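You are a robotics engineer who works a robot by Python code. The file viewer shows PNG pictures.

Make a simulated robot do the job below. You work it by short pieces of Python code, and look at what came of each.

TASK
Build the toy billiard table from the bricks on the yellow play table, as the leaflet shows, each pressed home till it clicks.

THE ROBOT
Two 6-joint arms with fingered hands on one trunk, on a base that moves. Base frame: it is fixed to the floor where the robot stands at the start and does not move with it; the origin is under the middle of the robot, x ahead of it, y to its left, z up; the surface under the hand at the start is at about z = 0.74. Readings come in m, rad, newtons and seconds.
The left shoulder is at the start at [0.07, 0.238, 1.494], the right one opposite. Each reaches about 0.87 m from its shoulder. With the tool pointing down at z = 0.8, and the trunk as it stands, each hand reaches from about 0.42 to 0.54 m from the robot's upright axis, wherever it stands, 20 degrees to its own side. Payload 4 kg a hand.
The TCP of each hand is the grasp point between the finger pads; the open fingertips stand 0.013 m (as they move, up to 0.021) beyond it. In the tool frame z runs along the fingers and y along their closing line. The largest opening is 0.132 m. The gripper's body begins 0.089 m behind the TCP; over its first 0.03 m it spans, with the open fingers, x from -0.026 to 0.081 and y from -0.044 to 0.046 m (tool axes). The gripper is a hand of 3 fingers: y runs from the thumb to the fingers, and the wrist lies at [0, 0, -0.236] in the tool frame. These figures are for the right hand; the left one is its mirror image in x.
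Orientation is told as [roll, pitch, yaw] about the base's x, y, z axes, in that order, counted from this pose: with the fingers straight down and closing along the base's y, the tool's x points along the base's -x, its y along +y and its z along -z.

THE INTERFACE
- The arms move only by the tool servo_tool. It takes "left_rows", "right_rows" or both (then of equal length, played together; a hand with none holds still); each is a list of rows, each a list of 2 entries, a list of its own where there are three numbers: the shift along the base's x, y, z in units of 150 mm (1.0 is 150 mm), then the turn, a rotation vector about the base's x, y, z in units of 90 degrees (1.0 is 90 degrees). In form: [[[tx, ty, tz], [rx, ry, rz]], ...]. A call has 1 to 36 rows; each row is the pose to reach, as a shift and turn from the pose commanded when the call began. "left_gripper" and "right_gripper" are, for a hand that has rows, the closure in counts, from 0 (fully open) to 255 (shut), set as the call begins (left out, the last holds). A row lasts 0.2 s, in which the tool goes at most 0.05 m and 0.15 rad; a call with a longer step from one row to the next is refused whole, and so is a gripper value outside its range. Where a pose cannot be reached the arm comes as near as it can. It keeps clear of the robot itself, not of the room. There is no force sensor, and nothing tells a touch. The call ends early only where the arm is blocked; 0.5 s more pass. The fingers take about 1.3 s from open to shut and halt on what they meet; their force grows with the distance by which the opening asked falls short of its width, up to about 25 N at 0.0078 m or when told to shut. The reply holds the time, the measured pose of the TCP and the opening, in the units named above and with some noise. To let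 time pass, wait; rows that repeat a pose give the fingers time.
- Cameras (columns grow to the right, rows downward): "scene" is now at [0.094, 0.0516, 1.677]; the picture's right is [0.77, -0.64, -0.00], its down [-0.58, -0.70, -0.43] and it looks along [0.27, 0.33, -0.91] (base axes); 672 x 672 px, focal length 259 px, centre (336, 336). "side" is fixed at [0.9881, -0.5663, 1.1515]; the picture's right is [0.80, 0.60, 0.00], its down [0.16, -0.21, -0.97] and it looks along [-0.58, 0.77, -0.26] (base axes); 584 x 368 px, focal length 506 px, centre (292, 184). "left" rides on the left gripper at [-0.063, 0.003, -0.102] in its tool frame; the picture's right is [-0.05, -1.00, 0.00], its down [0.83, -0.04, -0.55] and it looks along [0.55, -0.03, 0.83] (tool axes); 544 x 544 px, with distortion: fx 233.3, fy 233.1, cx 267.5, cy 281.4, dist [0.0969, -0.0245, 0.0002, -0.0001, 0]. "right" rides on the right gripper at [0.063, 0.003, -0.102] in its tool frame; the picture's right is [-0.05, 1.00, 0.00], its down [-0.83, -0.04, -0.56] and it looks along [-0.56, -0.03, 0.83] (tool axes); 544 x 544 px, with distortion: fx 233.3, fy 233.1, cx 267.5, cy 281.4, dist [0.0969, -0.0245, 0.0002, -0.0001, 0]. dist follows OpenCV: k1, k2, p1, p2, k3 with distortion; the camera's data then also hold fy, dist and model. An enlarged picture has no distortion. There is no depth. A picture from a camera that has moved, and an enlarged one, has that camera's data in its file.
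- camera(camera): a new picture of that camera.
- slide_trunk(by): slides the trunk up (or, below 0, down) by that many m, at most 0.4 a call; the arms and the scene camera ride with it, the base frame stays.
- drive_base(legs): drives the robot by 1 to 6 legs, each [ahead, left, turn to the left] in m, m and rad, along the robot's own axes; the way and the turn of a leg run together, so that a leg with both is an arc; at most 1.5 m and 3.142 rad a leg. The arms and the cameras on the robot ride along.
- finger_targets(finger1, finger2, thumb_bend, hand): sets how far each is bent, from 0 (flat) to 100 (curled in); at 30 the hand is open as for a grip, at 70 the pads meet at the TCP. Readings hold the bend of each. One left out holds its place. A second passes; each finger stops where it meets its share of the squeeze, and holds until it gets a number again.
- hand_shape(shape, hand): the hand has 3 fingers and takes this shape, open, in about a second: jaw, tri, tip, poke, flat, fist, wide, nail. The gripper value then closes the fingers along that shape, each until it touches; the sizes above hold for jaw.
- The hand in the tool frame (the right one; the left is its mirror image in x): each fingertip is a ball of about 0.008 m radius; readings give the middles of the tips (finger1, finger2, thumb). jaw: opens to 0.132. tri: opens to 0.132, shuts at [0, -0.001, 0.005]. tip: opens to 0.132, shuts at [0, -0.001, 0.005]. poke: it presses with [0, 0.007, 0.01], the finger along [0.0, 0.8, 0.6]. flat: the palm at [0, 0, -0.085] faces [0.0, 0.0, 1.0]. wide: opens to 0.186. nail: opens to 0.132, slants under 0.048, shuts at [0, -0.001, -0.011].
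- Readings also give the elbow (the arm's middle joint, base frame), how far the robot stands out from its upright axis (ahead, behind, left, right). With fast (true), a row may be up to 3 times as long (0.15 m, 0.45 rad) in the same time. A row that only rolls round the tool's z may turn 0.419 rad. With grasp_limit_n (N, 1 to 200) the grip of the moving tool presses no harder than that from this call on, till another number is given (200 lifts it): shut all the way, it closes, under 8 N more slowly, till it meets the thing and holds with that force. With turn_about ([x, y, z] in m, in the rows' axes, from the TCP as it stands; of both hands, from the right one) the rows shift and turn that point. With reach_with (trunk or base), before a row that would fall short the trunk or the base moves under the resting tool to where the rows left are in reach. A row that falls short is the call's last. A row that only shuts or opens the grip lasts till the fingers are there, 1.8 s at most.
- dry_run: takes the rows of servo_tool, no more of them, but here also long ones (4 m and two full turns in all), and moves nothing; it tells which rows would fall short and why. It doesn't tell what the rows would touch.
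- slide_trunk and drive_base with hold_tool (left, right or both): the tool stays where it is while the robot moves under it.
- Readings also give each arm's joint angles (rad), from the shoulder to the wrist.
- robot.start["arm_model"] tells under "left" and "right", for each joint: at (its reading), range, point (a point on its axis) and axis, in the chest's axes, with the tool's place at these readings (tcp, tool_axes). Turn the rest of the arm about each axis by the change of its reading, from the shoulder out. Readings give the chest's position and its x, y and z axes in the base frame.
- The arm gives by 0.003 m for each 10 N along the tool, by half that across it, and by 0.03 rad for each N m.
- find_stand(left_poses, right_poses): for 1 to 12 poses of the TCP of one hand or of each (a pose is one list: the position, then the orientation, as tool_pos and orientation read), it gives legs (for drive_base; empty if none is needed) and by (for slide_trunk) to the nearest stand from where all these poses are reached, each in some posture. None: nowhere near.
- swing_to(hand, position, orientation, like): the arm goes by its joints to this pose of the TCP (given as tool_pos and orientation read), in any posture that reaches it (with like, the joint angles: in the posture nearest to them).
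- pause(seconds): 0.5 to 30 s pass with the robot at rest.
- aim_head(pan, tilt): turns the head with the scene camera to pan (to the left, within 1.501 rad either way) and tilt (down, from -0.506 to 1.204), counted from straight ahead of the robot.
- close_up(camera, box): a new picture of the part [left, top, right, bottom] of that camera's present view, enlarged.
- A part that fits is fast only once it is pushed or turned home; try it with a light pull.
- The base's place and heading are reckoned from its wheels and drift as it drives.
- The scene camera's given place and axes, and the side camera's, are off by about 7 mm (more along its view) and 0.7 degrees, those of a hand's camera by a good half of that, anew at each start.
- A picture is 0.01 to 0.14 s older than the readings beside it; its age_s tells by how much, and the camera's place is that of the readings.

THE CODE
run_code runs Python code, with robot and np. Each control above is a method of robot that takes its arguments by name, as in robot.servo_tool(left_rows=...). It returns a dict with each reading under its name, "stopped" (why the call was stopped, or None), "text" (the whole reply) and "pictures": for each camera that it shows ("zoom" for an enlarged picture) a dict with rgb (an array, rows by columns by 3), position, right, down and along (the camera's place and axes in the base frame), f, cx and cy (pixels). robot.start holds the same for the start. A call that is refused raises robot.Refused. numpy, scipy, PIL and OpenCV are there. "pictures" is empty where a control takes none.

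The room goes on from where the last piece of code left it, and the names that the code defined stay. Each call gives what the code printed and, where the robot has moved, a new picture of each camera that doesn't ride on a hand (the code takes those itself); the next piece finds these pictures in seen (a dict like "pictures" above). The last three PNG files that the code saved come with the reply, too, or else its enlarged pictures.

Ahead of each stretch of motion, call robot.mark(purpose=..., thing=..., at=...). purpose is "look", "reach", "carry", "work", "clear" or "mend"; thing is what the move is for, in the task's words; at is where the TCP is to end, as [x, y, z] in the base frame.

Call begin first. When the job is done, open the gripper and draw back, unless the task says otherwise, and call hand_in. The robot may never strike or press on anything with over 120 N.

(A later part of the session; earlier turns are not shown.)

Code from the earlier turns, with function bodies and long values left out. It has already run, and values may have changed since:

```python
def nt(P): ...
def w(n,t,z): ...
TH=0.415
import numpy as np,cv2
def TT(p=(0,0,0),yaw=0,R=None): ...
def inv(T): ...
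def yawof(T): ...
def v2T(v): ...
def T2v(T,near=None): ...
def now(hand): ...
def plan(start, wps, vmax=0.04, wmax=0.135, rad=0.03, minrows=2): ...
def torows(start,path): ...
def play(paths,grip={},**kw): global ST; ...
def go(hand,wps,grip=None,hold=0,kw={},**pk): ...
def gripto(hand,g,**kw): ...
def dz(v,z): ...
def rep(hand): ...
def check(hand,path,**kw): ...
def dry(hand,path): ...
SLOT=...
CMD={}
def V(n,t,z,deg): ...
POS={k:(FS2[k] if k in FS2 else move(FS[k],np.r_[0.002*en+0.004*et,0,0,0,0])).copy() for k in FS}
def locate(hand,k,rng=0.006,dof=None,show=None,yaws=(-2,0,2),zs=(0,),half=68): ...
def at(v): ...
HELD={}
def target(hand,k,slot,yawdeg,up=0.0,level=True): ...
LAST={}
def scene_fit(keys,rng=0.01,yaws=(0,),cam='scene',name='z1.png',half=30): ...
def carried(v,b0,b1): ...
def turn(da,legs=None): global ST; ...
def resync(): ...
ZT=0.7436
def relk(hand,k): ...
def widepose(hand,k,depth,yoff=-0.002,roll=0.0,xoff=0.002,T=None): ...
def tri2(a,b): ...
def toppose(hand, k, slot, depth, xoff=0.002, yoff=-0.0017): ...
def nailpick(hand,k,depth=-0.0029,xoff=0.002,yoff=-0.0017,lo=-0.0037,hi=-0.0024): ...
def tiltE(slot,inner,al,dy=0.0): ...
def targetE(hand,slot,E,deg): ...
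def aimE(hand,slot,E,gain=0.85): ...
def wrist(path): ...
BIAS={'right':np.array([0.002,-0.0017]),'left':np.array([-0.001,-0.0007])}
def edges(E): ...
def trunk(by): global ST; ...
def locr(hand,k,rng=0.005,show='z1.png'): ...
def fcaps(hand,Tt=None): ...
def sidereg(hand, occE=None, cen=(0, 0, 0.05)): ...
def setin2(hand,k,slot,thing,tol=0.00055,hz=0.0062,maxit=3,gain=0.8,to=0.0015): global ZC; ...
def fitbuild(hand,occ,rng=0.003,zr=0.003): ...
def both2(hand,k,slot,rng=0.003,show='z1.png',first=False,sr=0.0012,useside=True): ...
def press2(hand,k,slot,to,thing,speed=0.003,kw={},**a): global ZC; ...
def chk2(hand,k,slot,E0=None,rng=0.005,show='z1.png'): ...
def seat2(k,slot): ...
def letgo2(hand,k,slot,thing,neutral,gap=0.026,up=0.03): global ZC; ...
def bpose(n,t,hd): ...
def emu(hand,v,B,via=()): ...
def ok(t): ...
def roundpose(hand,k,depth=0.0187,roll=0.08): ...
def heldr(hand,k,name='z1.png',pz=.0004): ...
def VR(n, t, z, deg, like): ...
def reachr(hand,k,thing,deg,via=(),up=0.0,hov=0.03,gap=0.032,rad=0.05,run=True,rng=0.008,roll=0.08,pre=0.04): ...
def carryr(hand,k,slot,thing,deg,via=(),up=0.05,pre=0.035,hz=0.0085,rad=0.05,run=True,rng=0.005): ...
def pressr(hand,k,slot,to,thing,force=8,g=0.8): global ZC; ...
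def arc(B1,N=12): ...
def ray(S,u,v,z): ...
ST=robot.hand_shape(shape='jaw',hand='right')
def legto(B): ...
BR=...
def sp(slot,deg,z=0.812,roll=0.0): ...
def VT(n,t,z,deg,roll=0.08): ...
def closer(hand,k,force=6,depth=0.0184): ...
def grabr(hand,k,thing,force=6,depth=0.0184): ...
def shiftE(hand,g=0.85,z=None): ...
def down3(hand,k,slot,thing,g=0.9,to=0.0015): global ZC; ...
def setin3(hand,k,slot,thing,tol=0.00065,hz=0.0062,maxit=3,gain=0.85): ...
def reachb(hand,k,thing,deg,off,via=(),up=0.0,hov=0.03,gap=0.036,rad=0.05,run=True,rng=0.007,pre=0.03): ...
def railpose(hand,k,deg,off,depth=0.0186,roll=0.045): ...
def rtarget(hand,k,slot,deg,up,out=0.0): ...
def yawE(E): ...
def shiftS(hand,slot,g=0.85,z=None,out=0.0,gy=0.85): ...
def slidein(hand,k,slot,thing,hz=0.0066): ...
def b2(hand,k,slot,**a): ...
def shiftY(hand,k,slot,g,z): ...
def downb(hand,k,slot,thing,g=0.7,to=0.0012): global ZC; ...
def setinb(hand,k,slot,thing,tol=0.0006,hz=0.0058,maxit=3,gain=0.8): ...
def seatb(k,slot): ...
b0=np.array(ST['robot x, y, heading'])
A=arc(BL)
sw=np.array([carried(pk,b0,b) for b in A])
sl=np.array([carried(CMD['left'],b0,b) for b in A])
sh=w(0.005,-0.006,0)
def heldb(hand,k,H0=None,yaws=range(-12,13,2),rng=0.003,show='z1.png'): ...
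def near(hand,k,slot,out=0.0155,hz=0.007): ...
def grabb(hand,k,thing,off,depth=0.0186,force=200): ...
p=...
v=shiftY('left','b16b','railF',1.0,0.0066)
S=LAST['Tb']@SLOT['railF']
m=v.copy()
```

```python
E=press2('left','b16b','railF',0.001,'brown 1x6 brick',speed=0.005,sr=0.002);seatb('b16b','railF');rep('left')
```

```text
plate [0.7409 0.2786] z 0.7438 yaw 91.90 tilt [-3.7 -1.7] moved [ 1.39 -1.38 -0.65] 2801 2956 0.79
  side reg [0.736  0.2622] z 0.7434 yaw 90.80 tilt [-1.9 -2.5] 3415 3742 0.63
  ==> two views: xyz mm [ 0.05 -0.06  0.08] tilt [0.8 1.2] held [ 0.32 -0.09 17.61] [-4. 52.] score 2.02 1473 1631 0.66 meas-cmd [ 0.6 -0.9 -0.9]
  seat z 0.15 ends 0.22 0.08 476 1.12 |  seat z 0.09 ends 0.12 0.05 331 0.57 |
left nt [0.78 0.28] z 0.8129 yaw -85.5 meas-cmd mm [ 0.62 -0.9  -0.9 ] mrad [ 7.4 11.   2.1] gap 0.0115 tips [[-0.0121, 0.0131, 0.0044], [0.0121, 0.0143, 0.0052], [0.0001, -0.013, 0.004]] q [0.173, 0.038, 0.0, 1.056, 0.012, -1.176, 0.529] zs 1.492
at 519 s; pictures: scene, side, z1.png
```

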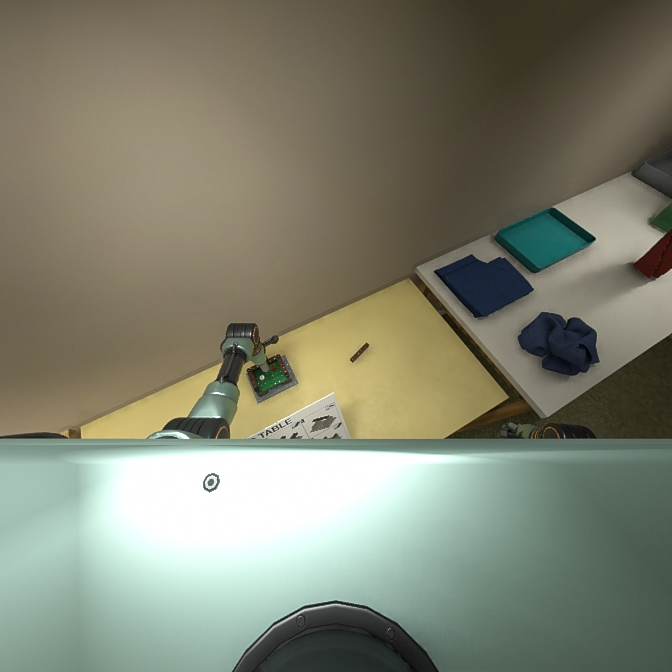

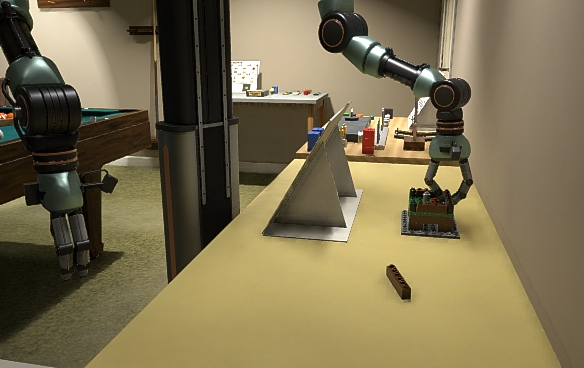

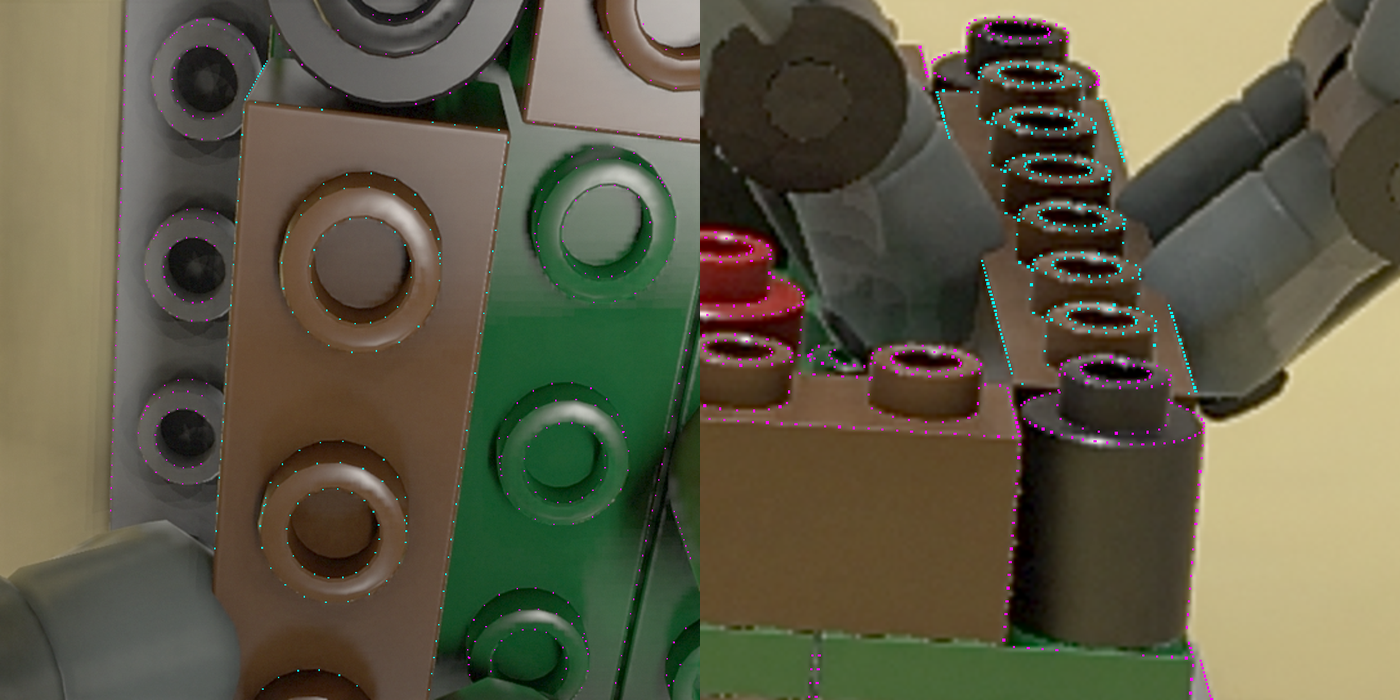

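```python
letgo2('left','b16b','railF','brown 1x6 brick',neutral=-0.0002,gap=0.026,up=0.03);rep('left')
Tb=fitbuild('left',[],0.004)
c=CMD['left'].copy();pl=V(0.545,0.675,0.87,-73)
p=plan(c,[VT(0.76,0.40,0.865,-82,0.03),V(0.715,0.62,0.87,-77),pl],rad=0.08);check('left',p+sh);dry('left',p)
b0=np.array(ST['robot x, y, heading']);BR=bpose(0.257,0.258,32);A=arc(BR)
sl=np.array([carried(pl,b0,b) for b in A]);check('left',sl+sh);print(np.round([nt(x[:3]) for x in sl[[0,3,6,-1]]],3).tolist())
sw=np.array([carried(CMD['right'],b0,b) for b in A]);print(np.round([np.r_[nt(x[:3]),x[2],np.degrees(x[5]-TH)] for x in sw[[0,5,-1]]],3).tolist())
```

```text
left nt [0.778 0.281] z 0.8416 yaw -85.4 meas-cmd mm [-1.24 -0.68 -0.92] mrad [ 8.4 12.2  3.8] gap 0.0269 tips [[-0.0118, 0.0218, 0.0058], [0.0122, 0.0208, 0.0059], [0.0003, -0.0217, 0.0039]] q [0.131, 0.042, 0.0, 1.204, 0.016, -1.285, 0.532] zs 1.4922
plate [0.7389 0.2792] z 0.7434 yaw 92.16 tilt [ 3.  -2.1] moved [-2.12 -0.24 -0.4 ] 3881 4055 0.81
Traceback (most recent call last):
  File "code261", line 4, in <module>
    p=plan(c,[VT(0.76,0.40,0.865,-82,0.03),V(0.715,0.62,0.87,-77),pl],rad=0.08);check('left',p+sh);dry('left',p)
                                                                                             ~^~~
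ValueError: operands could not be broadcast together with shapes (15,6) (3,)
at 522 s; pictures: scene, side, 3042_zoom.png, 3043_zoom.png, 3044_zoom.png
```

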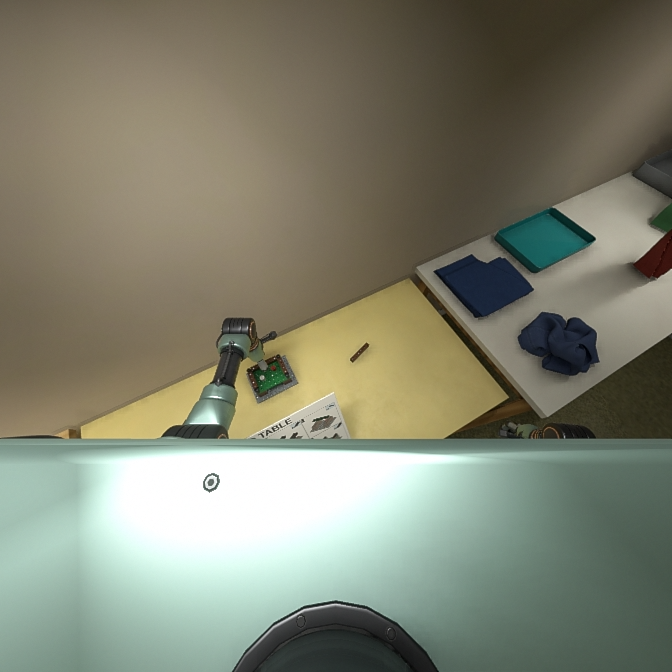

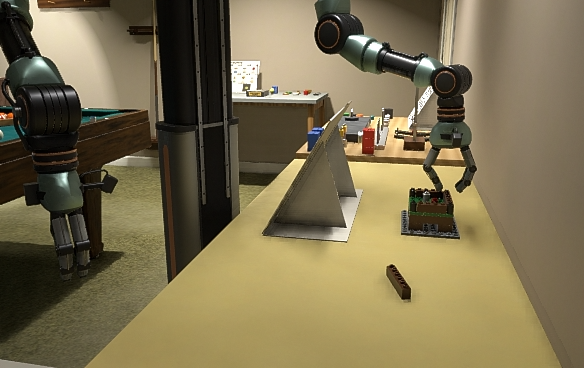

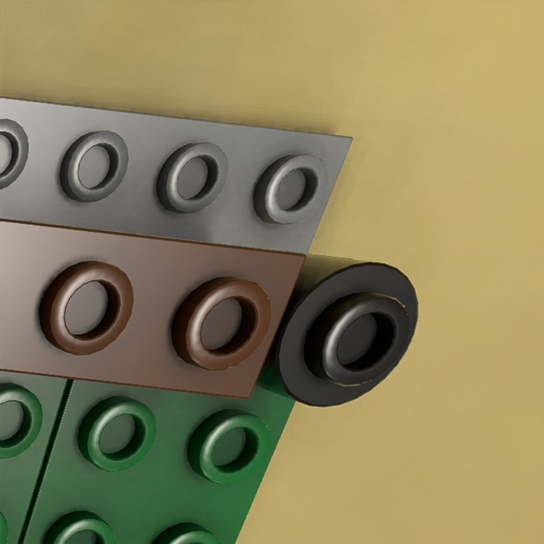

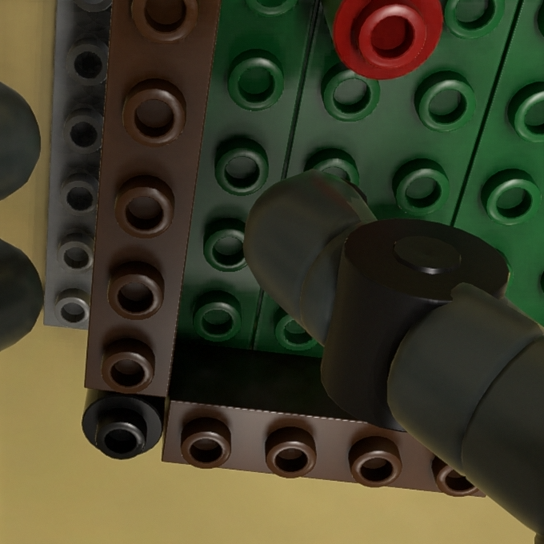

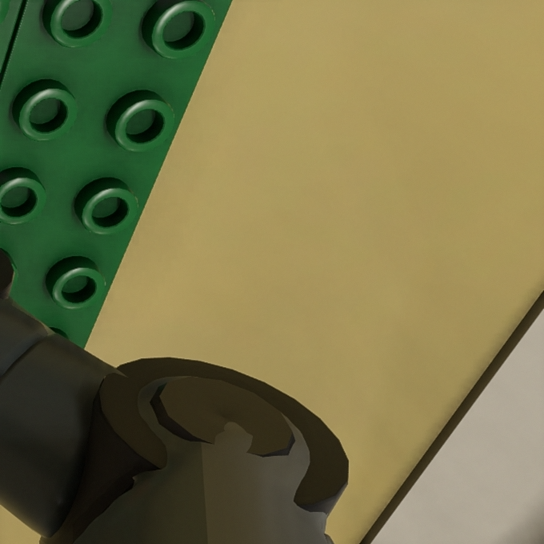

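```python
check('left',wrist(p)+sh);dry('left',p)
b0=np.array(ST['robot x, y, heading']);BR=bpose(0.257,0.258,32);A=arc(BR)
sl=np.array([carried(pl,b0,b) for b in A]);check('left',wrist(sl)+sh);print(np.round([nt(x[:3]) for x in sl[[0,3,6,-1]]],3).tolist())
sw=np.array([carried(CMD['right'],b0,b) for b in A]);print(np.round([np.r_[nt(x[:3]),x[2],np.degrees(x[5]-TH)] for x in sw[[0,5,-1]]],3).tolist())
```

```text
check left rows 15 ik err 0.000 arm clr 0.087 hand clr 0.051 qmin [-1.1   0.08  1.22] qmax [0.13 1.01 1.65]
every row is in reach
left fingertips at the last pose, as now bent (base frame): [[0.252, 0.842, 0.864], [0.235, 0.859, 0.865], [0.211, 0.822, 0.865]]
check left rows 12 ik err 0.055 arm clr 0.121 hand clr 0.052 qmin [-1.15  0.17  0.54] qmax [-1.1   1.01  1.65]
[[0.545, 0.675], [0.417, 0.742], [0.276, 0.771], [0.04, 0.73]]
[[0.199, -0.291, 0.827, -129.792], [0.447, -0.253, 0.827, -103.188], [0.684, -0.069, 0.827, -71.264]]
at 522 s; pictures: scene, side
```

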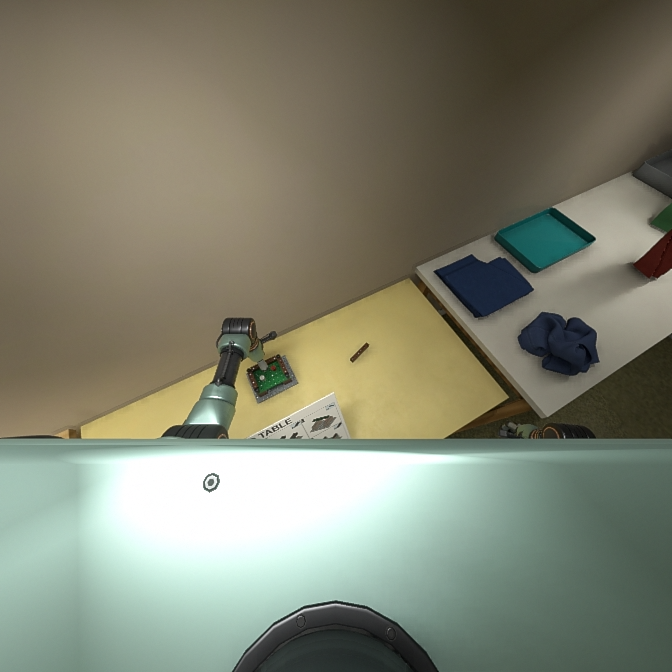

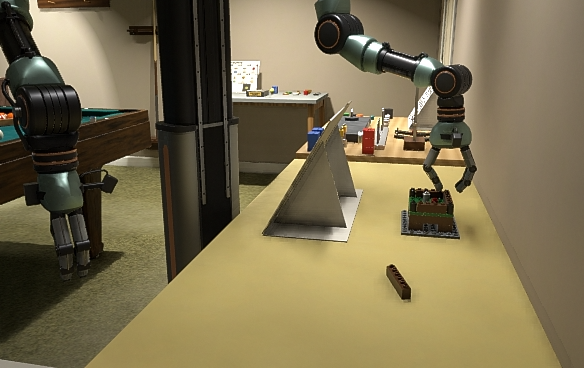

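```python
p=plan(c,[(dz(c,0.022),0.025),VT(0.755,0.40,0.872,-82,0.03),V(0.715,0.62,0.872,-77),pl],rad=0.06);check('left',wrist(p)+sh)
robot.mark(purpose="clear",thing="brown 1x6 brick",at=at(pl))
play({'left':p},{'left':0});print(ST['stopped']);rep('left')
robot.mark(purpose="reach",thing="last brown 1x6 brick",at=at(railpose('right','b16a',-72,0.0)))
turn(0,legs=legto(BR));resync();rep('right')
o=scene_fit(['plate'],rng=0.016,name='z2.png')
POS['b16a']=TT([*POS['b16a'][:2,3],ZT],yawof(POS['b16a']));locate('right','b16a',0.014,dof=(0,1,5),show='z1.png');relk('right','b16a')
```

```text
check left rows 16 ik err 0.000 arm clr 0.089 hand clr 0.051 qmin [-1.1   0.05  1.22] qmax [0.15 1.02 1.65]
None
left nt [0.545 0.676] z 0.8717 yaw -73.1 meas-cmd mm [-0.71  1.15  1.75] mrad [ 9.9  9.  -2.6] gap 0.1305 tips [[-0.0125, 0.0734, 0.0047], [0.0128, 0.074, 0.0052], [-0.0002, -0.0744, 0.0038]] q [-1.115, 1.012, 0.0, 1.66, 0.848, -0.511, 0.932] zs 1.4949
left meas-carried [-3.2  4.4  0.5  7.8  8.8  0.1]
right meas-carried [-0.1  6.   0.7  1.3 -3.7  3.7]
base [0.257 0.254] heading 31.5 zs 1.4938
left resync [0.  0.  0.5 7.8 8.8 0. ] reading-cam [ 1.6 -0.4 -0. ]
right resync [ 0.   0.   0.7  1.3 -3.7  0. ] reading-cam [-0.2 -0.9 -0.2]
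right nt [ 0.683 -0.071] z 0.8280 yaw -71.5 meas-cmd mm [0.  0.  0.7] mrad [ 1.3 -3.7  0. ] gap 0.0361 tips [[0.0124, 0.0258, 0.0046], [-0.0119, 0.027, 0.0056], [0.0001, -0.0269, 0.0042]] q [-0.635, 0.752, 0.0, 1.45, 0.808, -0.806, 0.136] zs 1.4938
scene plate [0.7423 0.2658] z 0.7428 yaw 91.25 tilt [0. 0.] vs POS nt [ 0.003 -0.013] 1.69 5594 5830 0.79
b16a [ 0.6799 -0.0653] z 0.7436 yaw 109.18 tilt [0. 0.] moved [-2.7  5.2  0. ] 1.9 {'n': 542, 'N': 563, 'sg': 0.93, 'sd': [0.02, 0.02, 0.0, 0.0, 0.0, 0.54]}
  part in tool: mm [ 6.59 -5.19 84.23] up mrad [-3.7 46.3] yaw -179.29
at 529 s; pictures: scene, side, z2.png, z1.png
```

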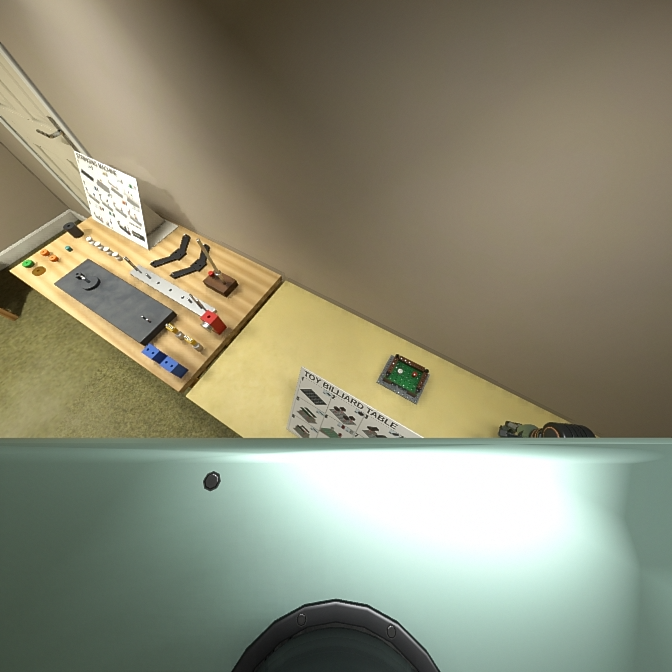

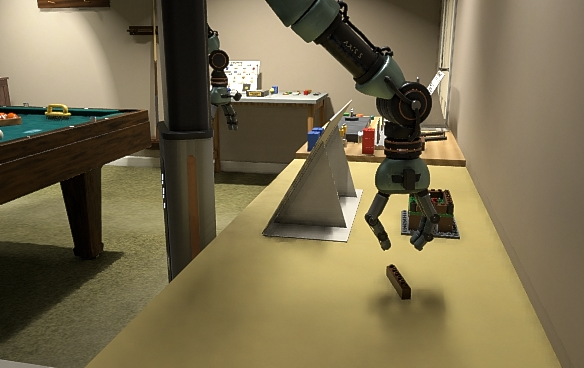

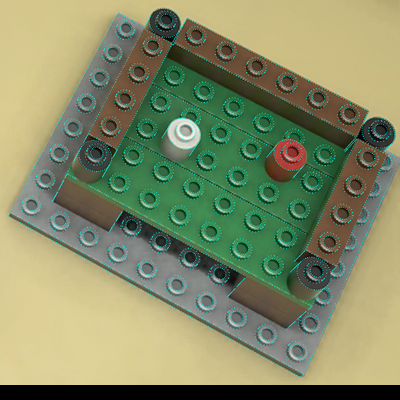

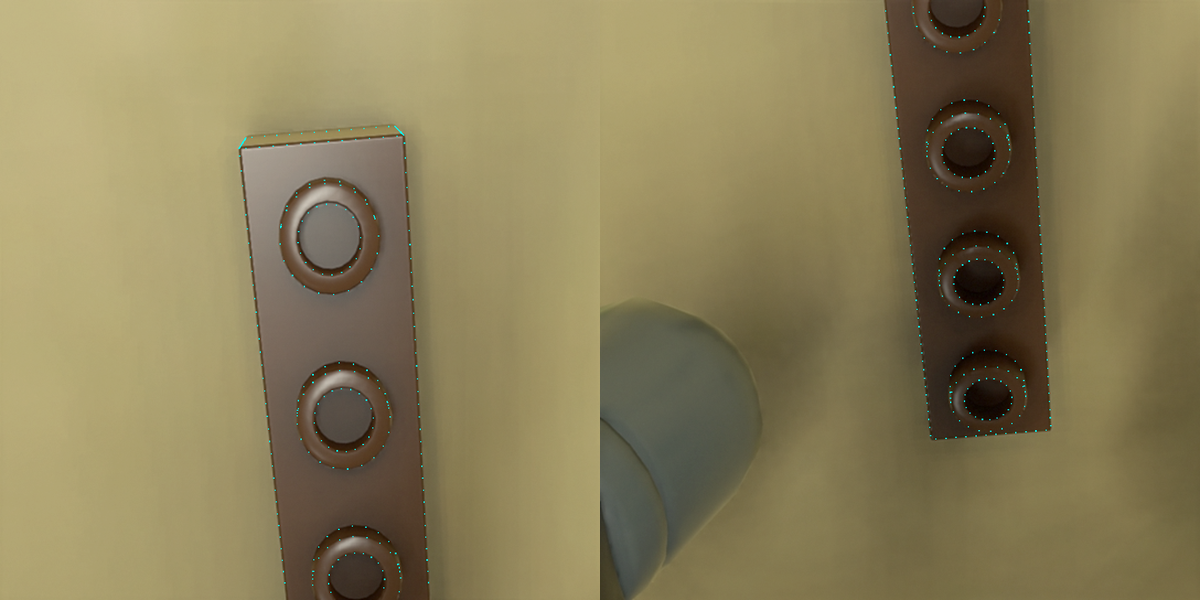

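```python
POS['plate']=TT(w(0.7417,0.2722,ZT),yawof(o['plate'])+0.002)
g=railpose('right','b16a',-71,0.0);HELD['right']=inv(v2T(g))@POS['b16a']
v=rtarget('right','b16a','railN',90,0.008,0.022);print(nt(v[:3]),v,np.degrees(v[5]-TH))
def pathN(c,v):return plan(c,[(dz(c,0.012),0.008),(dz(c,0.06),0.022),VR(0.685,0.06,0.845,20,v),VR(0.683,0.15,0.852,75,v),(np.r_[v[:2]+w(0,-0.02,0)[:2],v[2]+0.031,v[3:]],0.04),(dz(v,0.02),0.015),(v,0.01)],rad=0.03)
p=pathN(g,v);check('right',wrist(p));print(len(p))
print(np.round([np.r_[nt(x[:3]),x[2:5],np.degrees(x[5]-TH)] for x in p],3))
v0=target('right','b16a','railN',90,-0.012);check('right',wrist(np.array([v,v0])))
dry('right',np.vstack([g[None],p[1::2],v[None],v0[None]]))
```

```text
[0.678 0.273] [0.5105034  0.52261582 0.82150353 0.045      0.         2.00959601] 91.36362146793837
check right rows 30 ik err 0.000 arm clr 0.054 hand clr 0.087 qmin [-0.58 -0.07  1.15] qmax [-0.05  0.69  1.62]
30
[[  0.682  -0.067   0.765   0.045   0.    -70.816]
 [  0.682  -0.067   0.772   0.045   0.    -70.816]
 [  0.682  -0.067   0.79    0.045   0.    -70.816]
 [  0.682  -0.065   0.812   0.045   0.    -69.314]
 [  0.683  -0.054   0.823   0.045   0.    -61.819]
 [  0.683  -0.044   0.826   0.045   0.    -54.324]
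 [  0.683  -0.033   0.828   0.045   0.    -46.83 ]
 [  0.683  -0.023   0.83    0.045   0.    -39.335]
 [  0.683  -0.012   0.832   0.045   0.    -31.84 ]
 [  0.684  -0.002   0.834   0.045   0.    -24.345]
 [  0.684   0.009   0.836   0.045   0.    -16.851]
 [  0.684   0.019   0.838   0.045   0.     -9.356]
 [  0.684   0.03    0.84    0.045   0.     -1.861]
 [  0.685   0.04    0.841   0.045   0.      5.634]
 [  0.685   0.051   0.843   0.045   0.     13.129]
 [  0.685   0.062   0.845   0.045   0.     20.623]
 [  0.685   0.074   0.846   0.045   0.     28.118]
 [  0.684   0.086   0.847   0.045   0.     35.613]
 [  0.684   0.098   0.848   0.045   0.     43.108]
 [  0.684   0.11    0.849   0.045   0.     50.602]
 [  0.684   0.122   0.85    0.045   0.     58.097]
 [  0.683   0.136   0.851   0.045   0.     65.592]
 [  0.683   0.154   0.852   0.045   0.     73.087]
 [  0.681   0.184   0.852   0.045   0.     80.381]
 [  0.679   0.222   0.852   0.045   0.     86.551]
 [  0.678   0.255   0.85    0.045   0.     91.167]
 [  0.678   0.268   0.843   0.045   0.     91.364]
 [  0.678   0.273   0.833   0.045   0.     91.364]
 [  0.678   0.273   0.825   0.045   0.     91.364]
 [  0.678   0.273   0.822   0.045   0.     91.364]]
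check right rows 2 ik err 0.000 arm clr 0.054 hand clr 0.092 qmin [-0.05 -0.07  1.17] qmax [ 0.04 -0.04  1.34]
every row is in reach
right fingertips at the last pose, as now bent (base frame): [[0.512, 0.508, 0.798], [0.501, 0.53, 0.799], [0.555, 0.542, 0.797]]
at 529 s; pictures: scene, side
```

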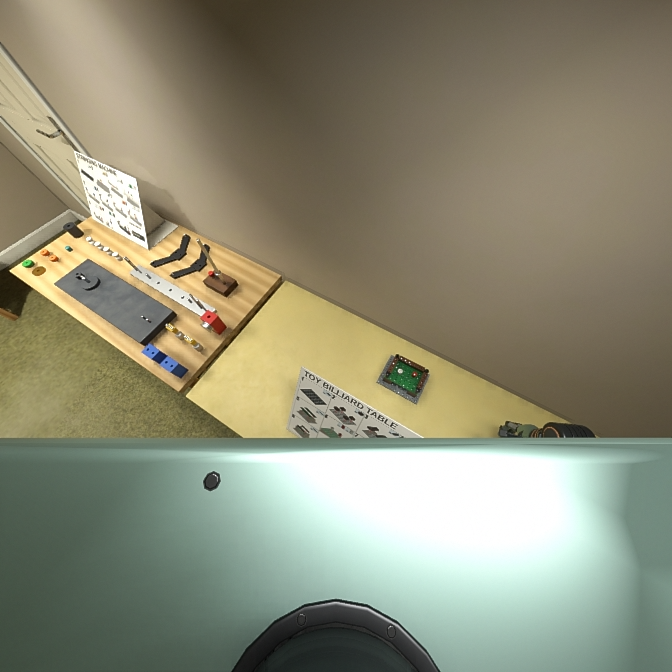

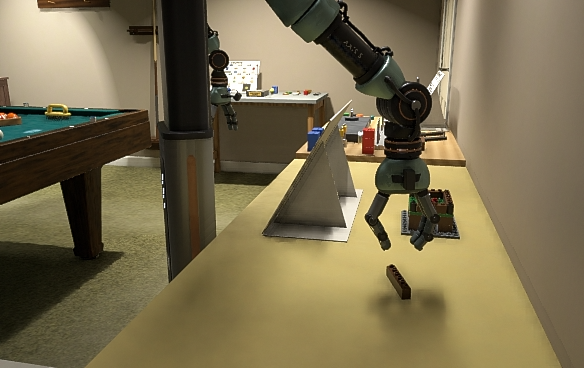

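```python
def pose(hand,k,off,depth):
    m=T2v(now(hand),CMD[hand][5]);g=railpose(hand,k,np.degrees(m[5]-TH),off,depth);return CMD[hand]+g-m
v=pose('right','b16a',0.0,0.0186);robot.mark(purpose="reach",thing="last brown 1x6 brick",at=at(v))
go('right',[(dz(v,0.025),0.02),(v,0.009)],rad=0.008,hold=1);rep('right')
heldb('right','b16a',inv(now('right'))@POS['b16a'],yaws=range(-2,3,2),show=None);H=HELD['right']
e=np.array([H[0,3]-BIAS['right'][0],H[1,3]-BIAS['right'][1]+0.001,H[2,3]-0.0185]);print(e*1e3)
if np.abs(e[:2]).max()>0.0022 or abs(e[2])>0.0007:
    v=CMD['right'].copy();v[:3]+=0.85*now('right')[:3,:3]@e;go('right',[(v,0.003)]);H=H.copy();H[:3,3]-=0.85*e
    heldb('right','b16a',H,yaws=range(-2,3,2),show=None);H=HELD['right']
if 0.0176<H[2,3]<0.0193:
    gripto('right',255,grasp_limit_n=200);rep('right');H=H.copy();H[1,3]=BIAS['right'][1];H[2,3]-=0.0006;heldb('right','b16a',H)
```

```text
right nt [ 0.682 -0.066] z 0.7619 yaw -71.0 meas-cmd mm [-0.58 -0.11  0.33] mrad [ 4.8 -4.6 -3.4] gap 0.0361 tips [[0.0124, 0.0258, 0.0046], [-0.0119, 0.027, 0.0056], [0.0001, -0.0269, 0.0042]] q [-0.424, 0.571, 0.0, 1.124, 0.77, -0.745, -0.11] zs 1.4941
in hand b16a [ 1.26 -3.17 18.53] up [-2.6 47.8] yaw -179.83 2.66 {'n': 531, 'N': 550, 'sg': 0.57, 'sd': [0.04, 0.04, 0.05, 1.44, 1.52, 0.28]} | world [ 0.6792 -0.066 ] z 0.7433 yaw 109.17 tilt [-0.1 -1.9]
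[-0.74238561 -0.46718747  0.02911353]
right nt [ 0.681 -0.067] z 0.7618 yaw -71.0 meas-cmd mm [-0.87 -0.42  0.18] mrad [ 4.4 -5.4 -3.6] gap 0.0115 tips [[0.0123, 0.0129, 0.0047], [-0.0123, 0.0139, 0.0052], [-0.0002, -0.0134, 0.0035]] q [-0.426, 0.569, 0.0, 1.126, 0.766, -0.745, -0.108] zs 1.4941
in hand b16a [ 1.27 -1.53 17.89] up [-5.1 58.5] yaw -178.91 1.59 {'n': 492, 'N': 511, 'sg': 0.68, 'sd': [0.04, 0.04, 0.05, 1.7, 1.73, 0.33]} | world [ 0.6803 -0.0657] z 0.7438 yaw 110.09 tilt [11.   0.1]
at 532 s; pictures: scene, side, z1.png
```

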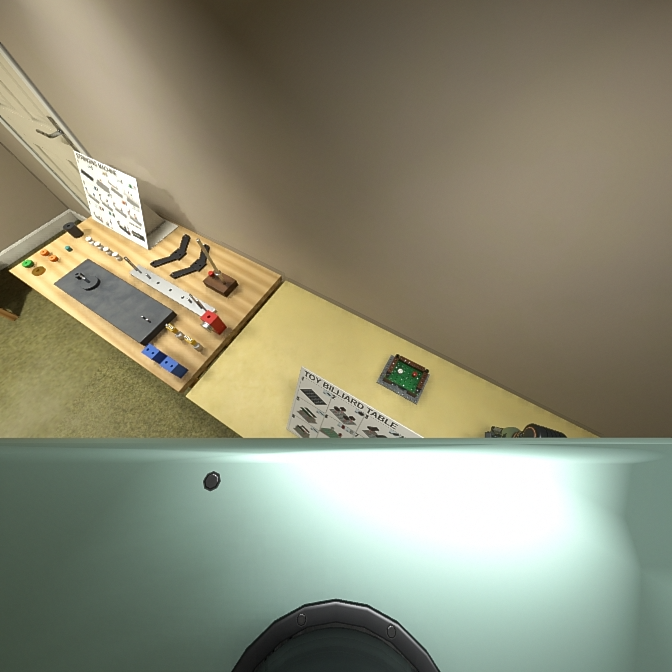

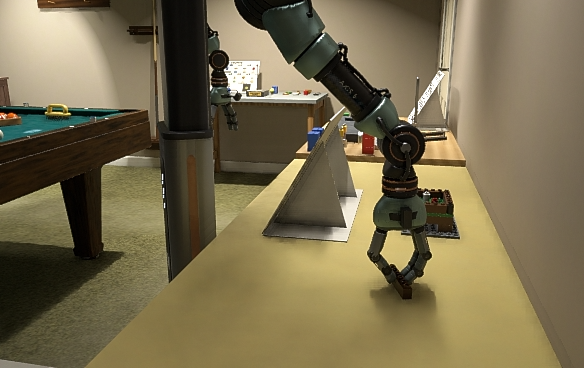

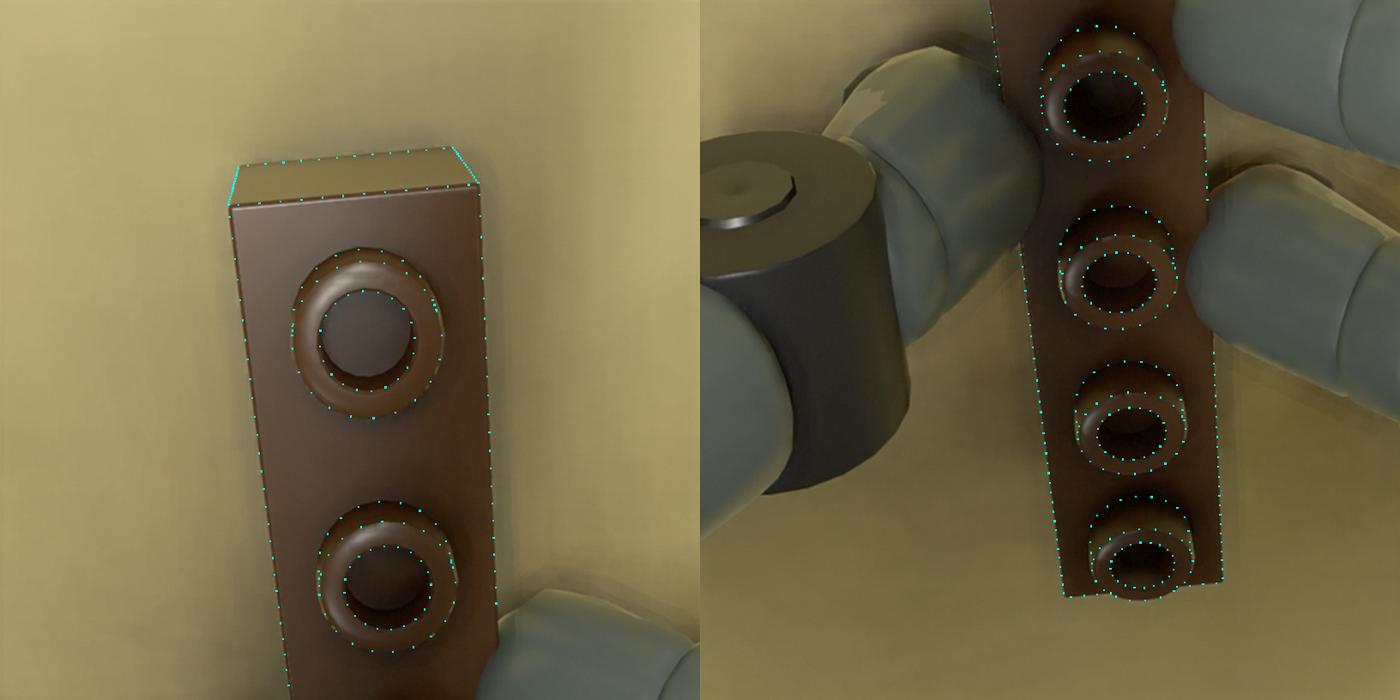

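```python
c=CMD['right'].copy();v=rtarget('right','b16a','railN',90,0.008,0.023);v[3:5]+=[0.003,0.002];v[:3]+=w(0.001,-0.001,0)
p=pathN(c,v);check('right',wrist(p));txt=robot.dry_run(right_rows=torows(c,p))['text'];print(len(p),txt[:60])
if txt.startswith('every'):
    robot.mark(purpose="carry",thing="last brown 1x6 brick",at=at(target('right','b16a','railN',90,0)))
    play({'right':np.vstack([p,p[-1:]])});print(ST['stopped']);rep('right')
    heldb('right','b16a',yaws=range(-6,7,2),rng=0.0015,show=None)
    E=b2('right','b16a','railN',rng=0.006,sr=0.002)
```

```text
check right rows 29 ik err 0.000 arm clr 0.056 hand clr 0.092 qmin [-0.57 -0.06  1.14] qmax [-0.03  0.69  1.62]
29 every row is in reach
right fingertips at the last pose, as 
None
right nt [0.677 0.271] z 0.8215 yaw 90.3 meas-cmd mm [-2.56 -0.9   0.76] mrad [-1.  -0.3  0.4] gap 0.0115 tips [[0.0123, 0.0129, 0.0047], [-0.0123, 0.0139, 0.0052], [-0.0002, -0.0134, 0.0035]] q [-0.068, -0.035, 0.0, 1.365, 0.0, -1.344, -2.588] zs 1.4939
in hand b16a [ 1.4  -1.5  17.59] up [-4.3 63.1] yaw -179.13 2.9 {'n': 489, 'N': 511, 'sg': 0.57, 'sd': [0.04, 0.04, 0.04, 1.26, 1.89, 0.27]} | world [0.677  0.2697] z 0.8039 yaw -88.84 tilt [-2.7  0.9]
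plate [0.7396 0.2734] z 0.7438 yaw 91.42 tilt [1.  1.3] moved [-2.4   0.23  0.17] 3227 3339 0.62
  side reg [0.7356 0.2624] z 0.7432 yaw 90.86 tilt [ 1.2 -2.5] 3877 4276 0.61
  ==> two views: xyz mm [-2.24 22.63  8.97] tilt [1.6 9. ] held [ 1.49 -1.62 17.44] [-6. 68.] score 3.32 1629 1838 0.8 meas-cmd [-2.6 -0.9  0.8]
     yaw -0.26 laterr 22.92
at 539 s; pictures: scene, side, z1.png
```

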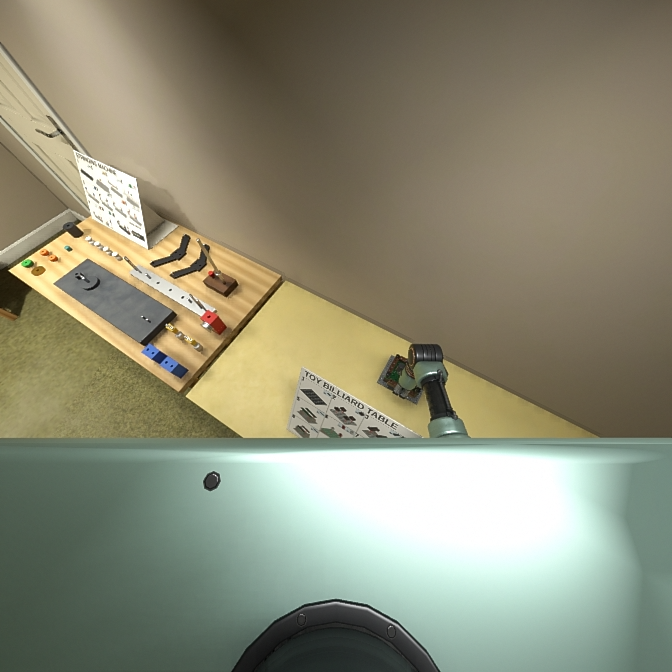

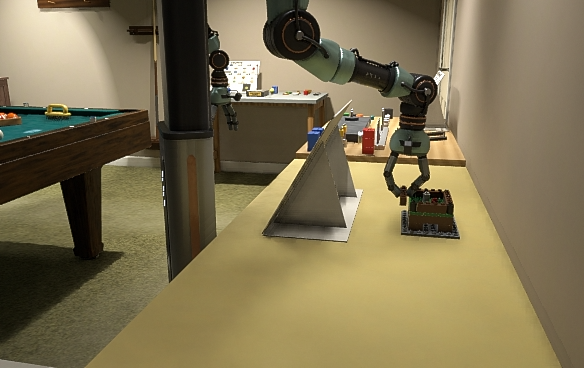

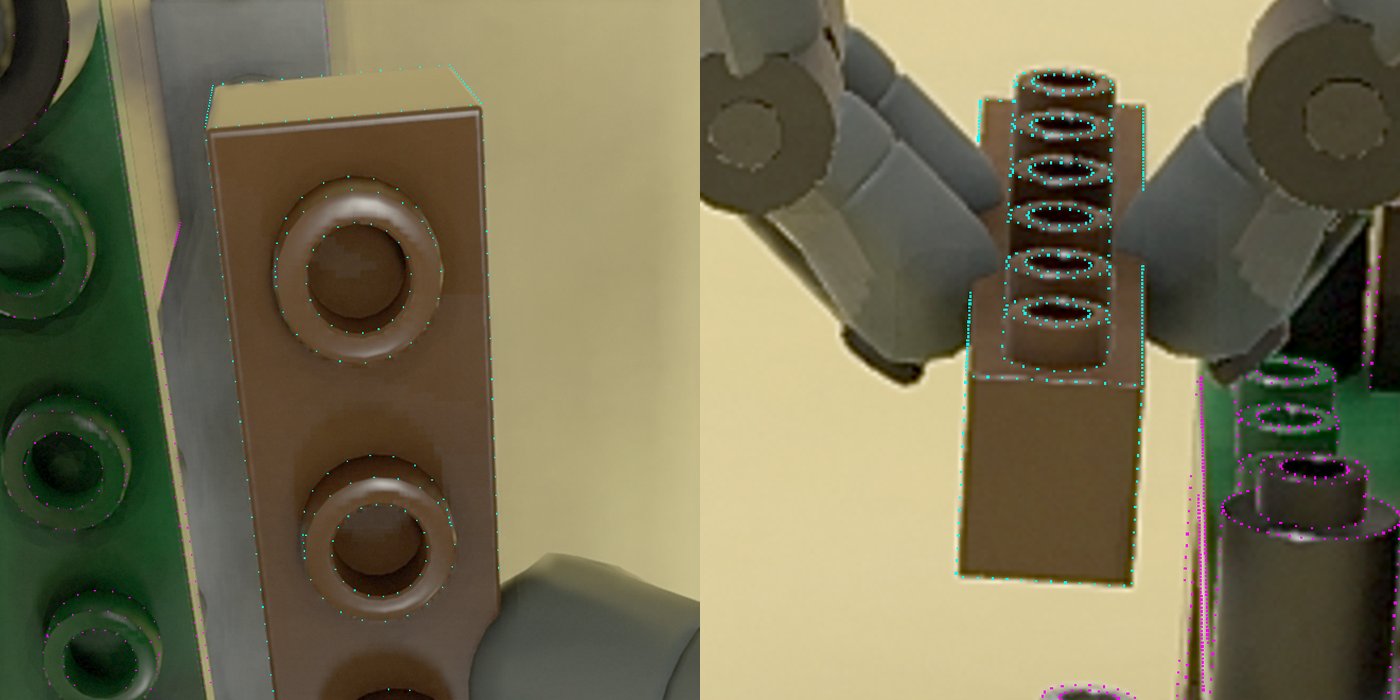

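```python
v=shiftY('right','b16a','railN',1.0,0.0066);S=LAST['Tb']@SLOT['railN'];m=v.copy();m[:3]+=S[:3,1]*0.015
go('right',[(m,0.004),(v,0.004)],hold=1,rad=0.001);heldb('right','b16a',yaws=range(-4,5,2),rng=0.0015,show=None);E=b2('right','b16a','railN',rng=0.003)
```

```text
in hand b16a [ 1.46 -1.58 17.58] up [-7.7 65.3] yaw -179.12 2.89 {'n': 497, 'N': 511, 'sg': 0.92, 'sd': [0.06, 0.05, 0.06, 1.58, 2.63, 0.44]} | world [0.7026 0.2731] z 0.8017 yaw -88.87 tilt [-5.7  3.1]
plate [0.7429 0.2736] z 0.7446 yaw 91.36 tilt [1.  0.3] moved [2.87 1.56 0.79] 2803 2916 0.73
  side reg [0.7356 0.2622] z 0.7432 yaw 90.87 tilt [ 1.5 -2.1] 3449 3833 0.61
  ==> two views: xyz mm [0.42 0.33 5.88] tilt [2.7 7.8] held [ 1.43 -1.6  17.64] [-7. 67.] score 2.57 1628 1894 0.79 meas-cmd [-0.1  0.8  1. ]
     yaw -0.24 laterr 0.70
at 541 s; pictures: scene, side, z1.png
```

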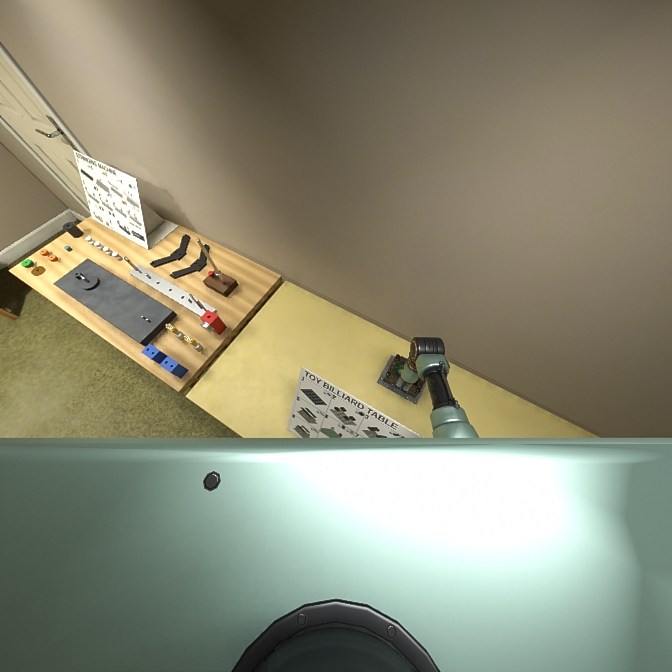

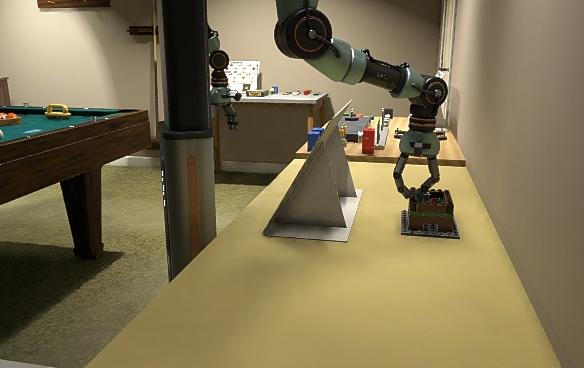

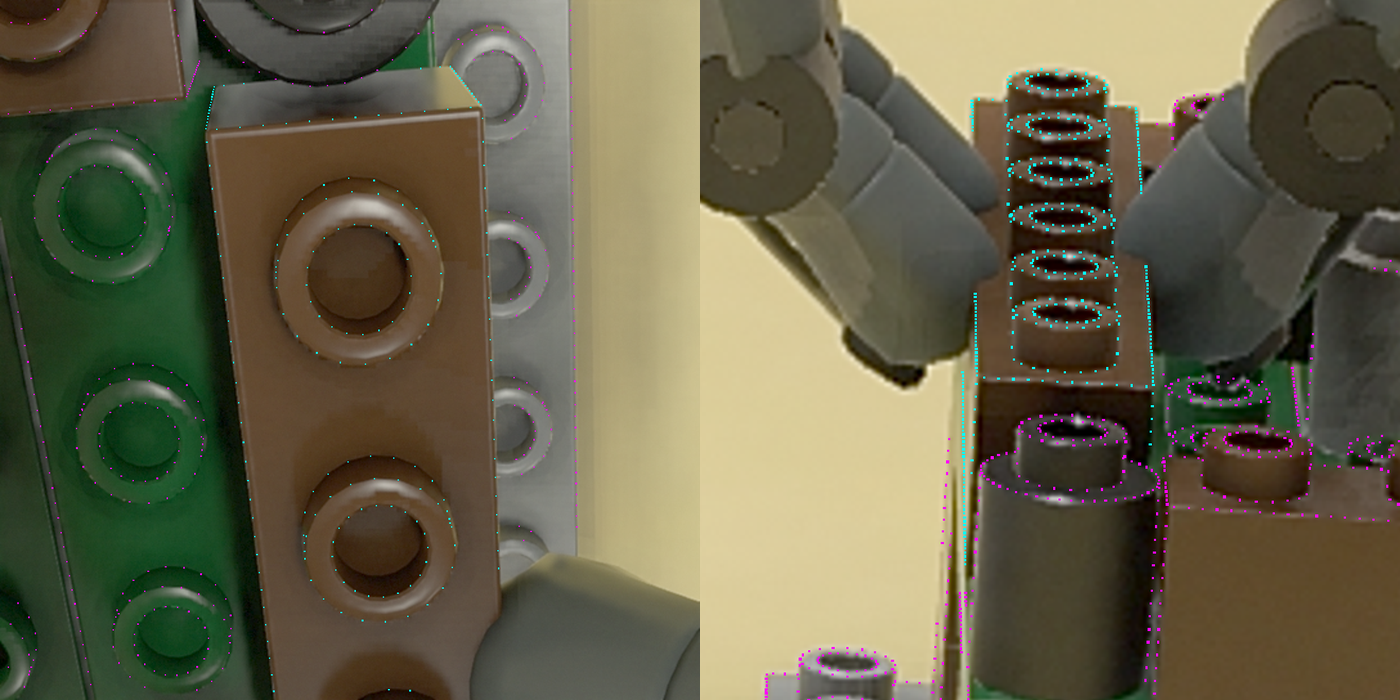

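```python
E=downb('right','b16a','railN','last brown 1x6 brick',g=0.8)
```

```text
plate [0.7414 0.2718] z 0.7431 yaw 91.53 tilt [0.2 0.8] moved [-0.61 -2.24 -1.48] 2861 2967 0.7
  side reg [0.7352 0.2621] z 0.7432 yaw 90.92 tilt [ 1.4 -2.2] 3438 3826 0.62
  ==> two views: xyz mm [-0.06 -0.07  3.48] tilt [ 0.  12.1] held [ 1.37 -1.63 17.37] [-4. 70.] score 2.33 1591 1804 0.76 meas-cmd [-0.6 -1.7  1.5]
     yaw 0.04 laterr 0.12
at 542 s; pictures: scene, side, z1.png
```

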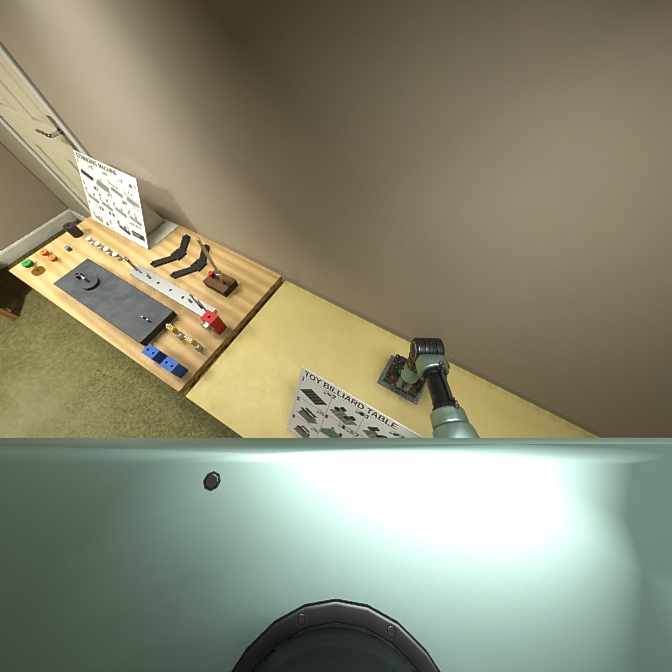

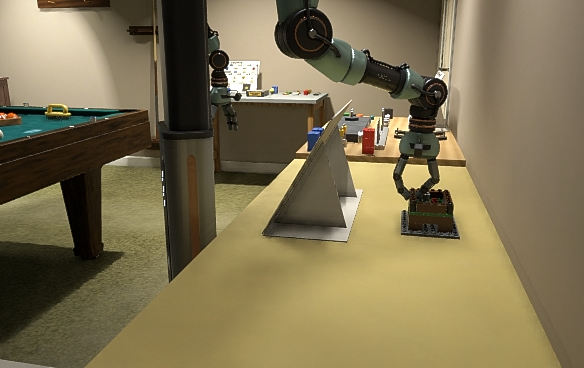

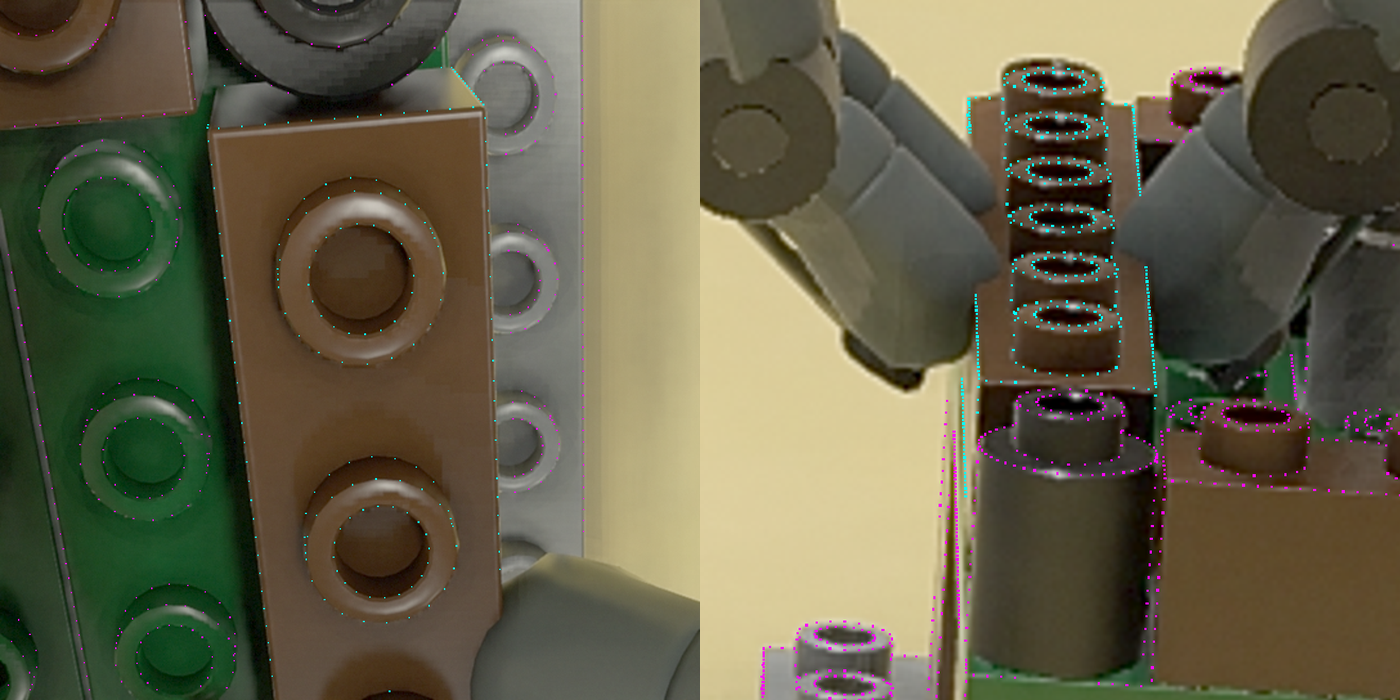

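```python
E=press2('right','b16a','railN',-0.012,'last brown 1x6 brick',sr=0.002);seatb('b16a','railN');rep('right')
```

```text
plate [0.7418 0.2732] z 0.7432 yaw 91.43 tilt [-0.2  0.7] moved [-0.16  1.45  0.15] 2890 3020 0.71
  side reg [0.7352 0.2618] z 0.7433 yaw 90.92 tilt [ 1. -2.] 3520 3900 0.62
  ==> two views: xyz mm [-0.07 -0.04  0.05] tilt [0.9 1.3] held [ 1.52 -0.13 15.37] [-7. 59.] score 2.37 1565 1761 0.77 meas-cmd [0.4 0.5 9.3]
  seat z -0.03 ends -0.04 -0.01 479 1.01 |  seat z 0.00 ends 0.02 -0.01 371 0.72 |
right nt [0.703 0.274] z 0.8098 yaw 90.7 meas-cmd mm [0.39 0.5  9.32] mrad [-4.  -2.1  0.6] gap 0.014 tips [[0.0117, 0.0138, 0.0036], [-0.0118, 0.0159, 0.004], [0.0007, -0.0117, 0.0032]] q [0.023, -0.007, 0.0, 1.223, 0.03, -1.295, -2.604] zs 1.493
at 544 s; pictures: scene, side, z1.png
```

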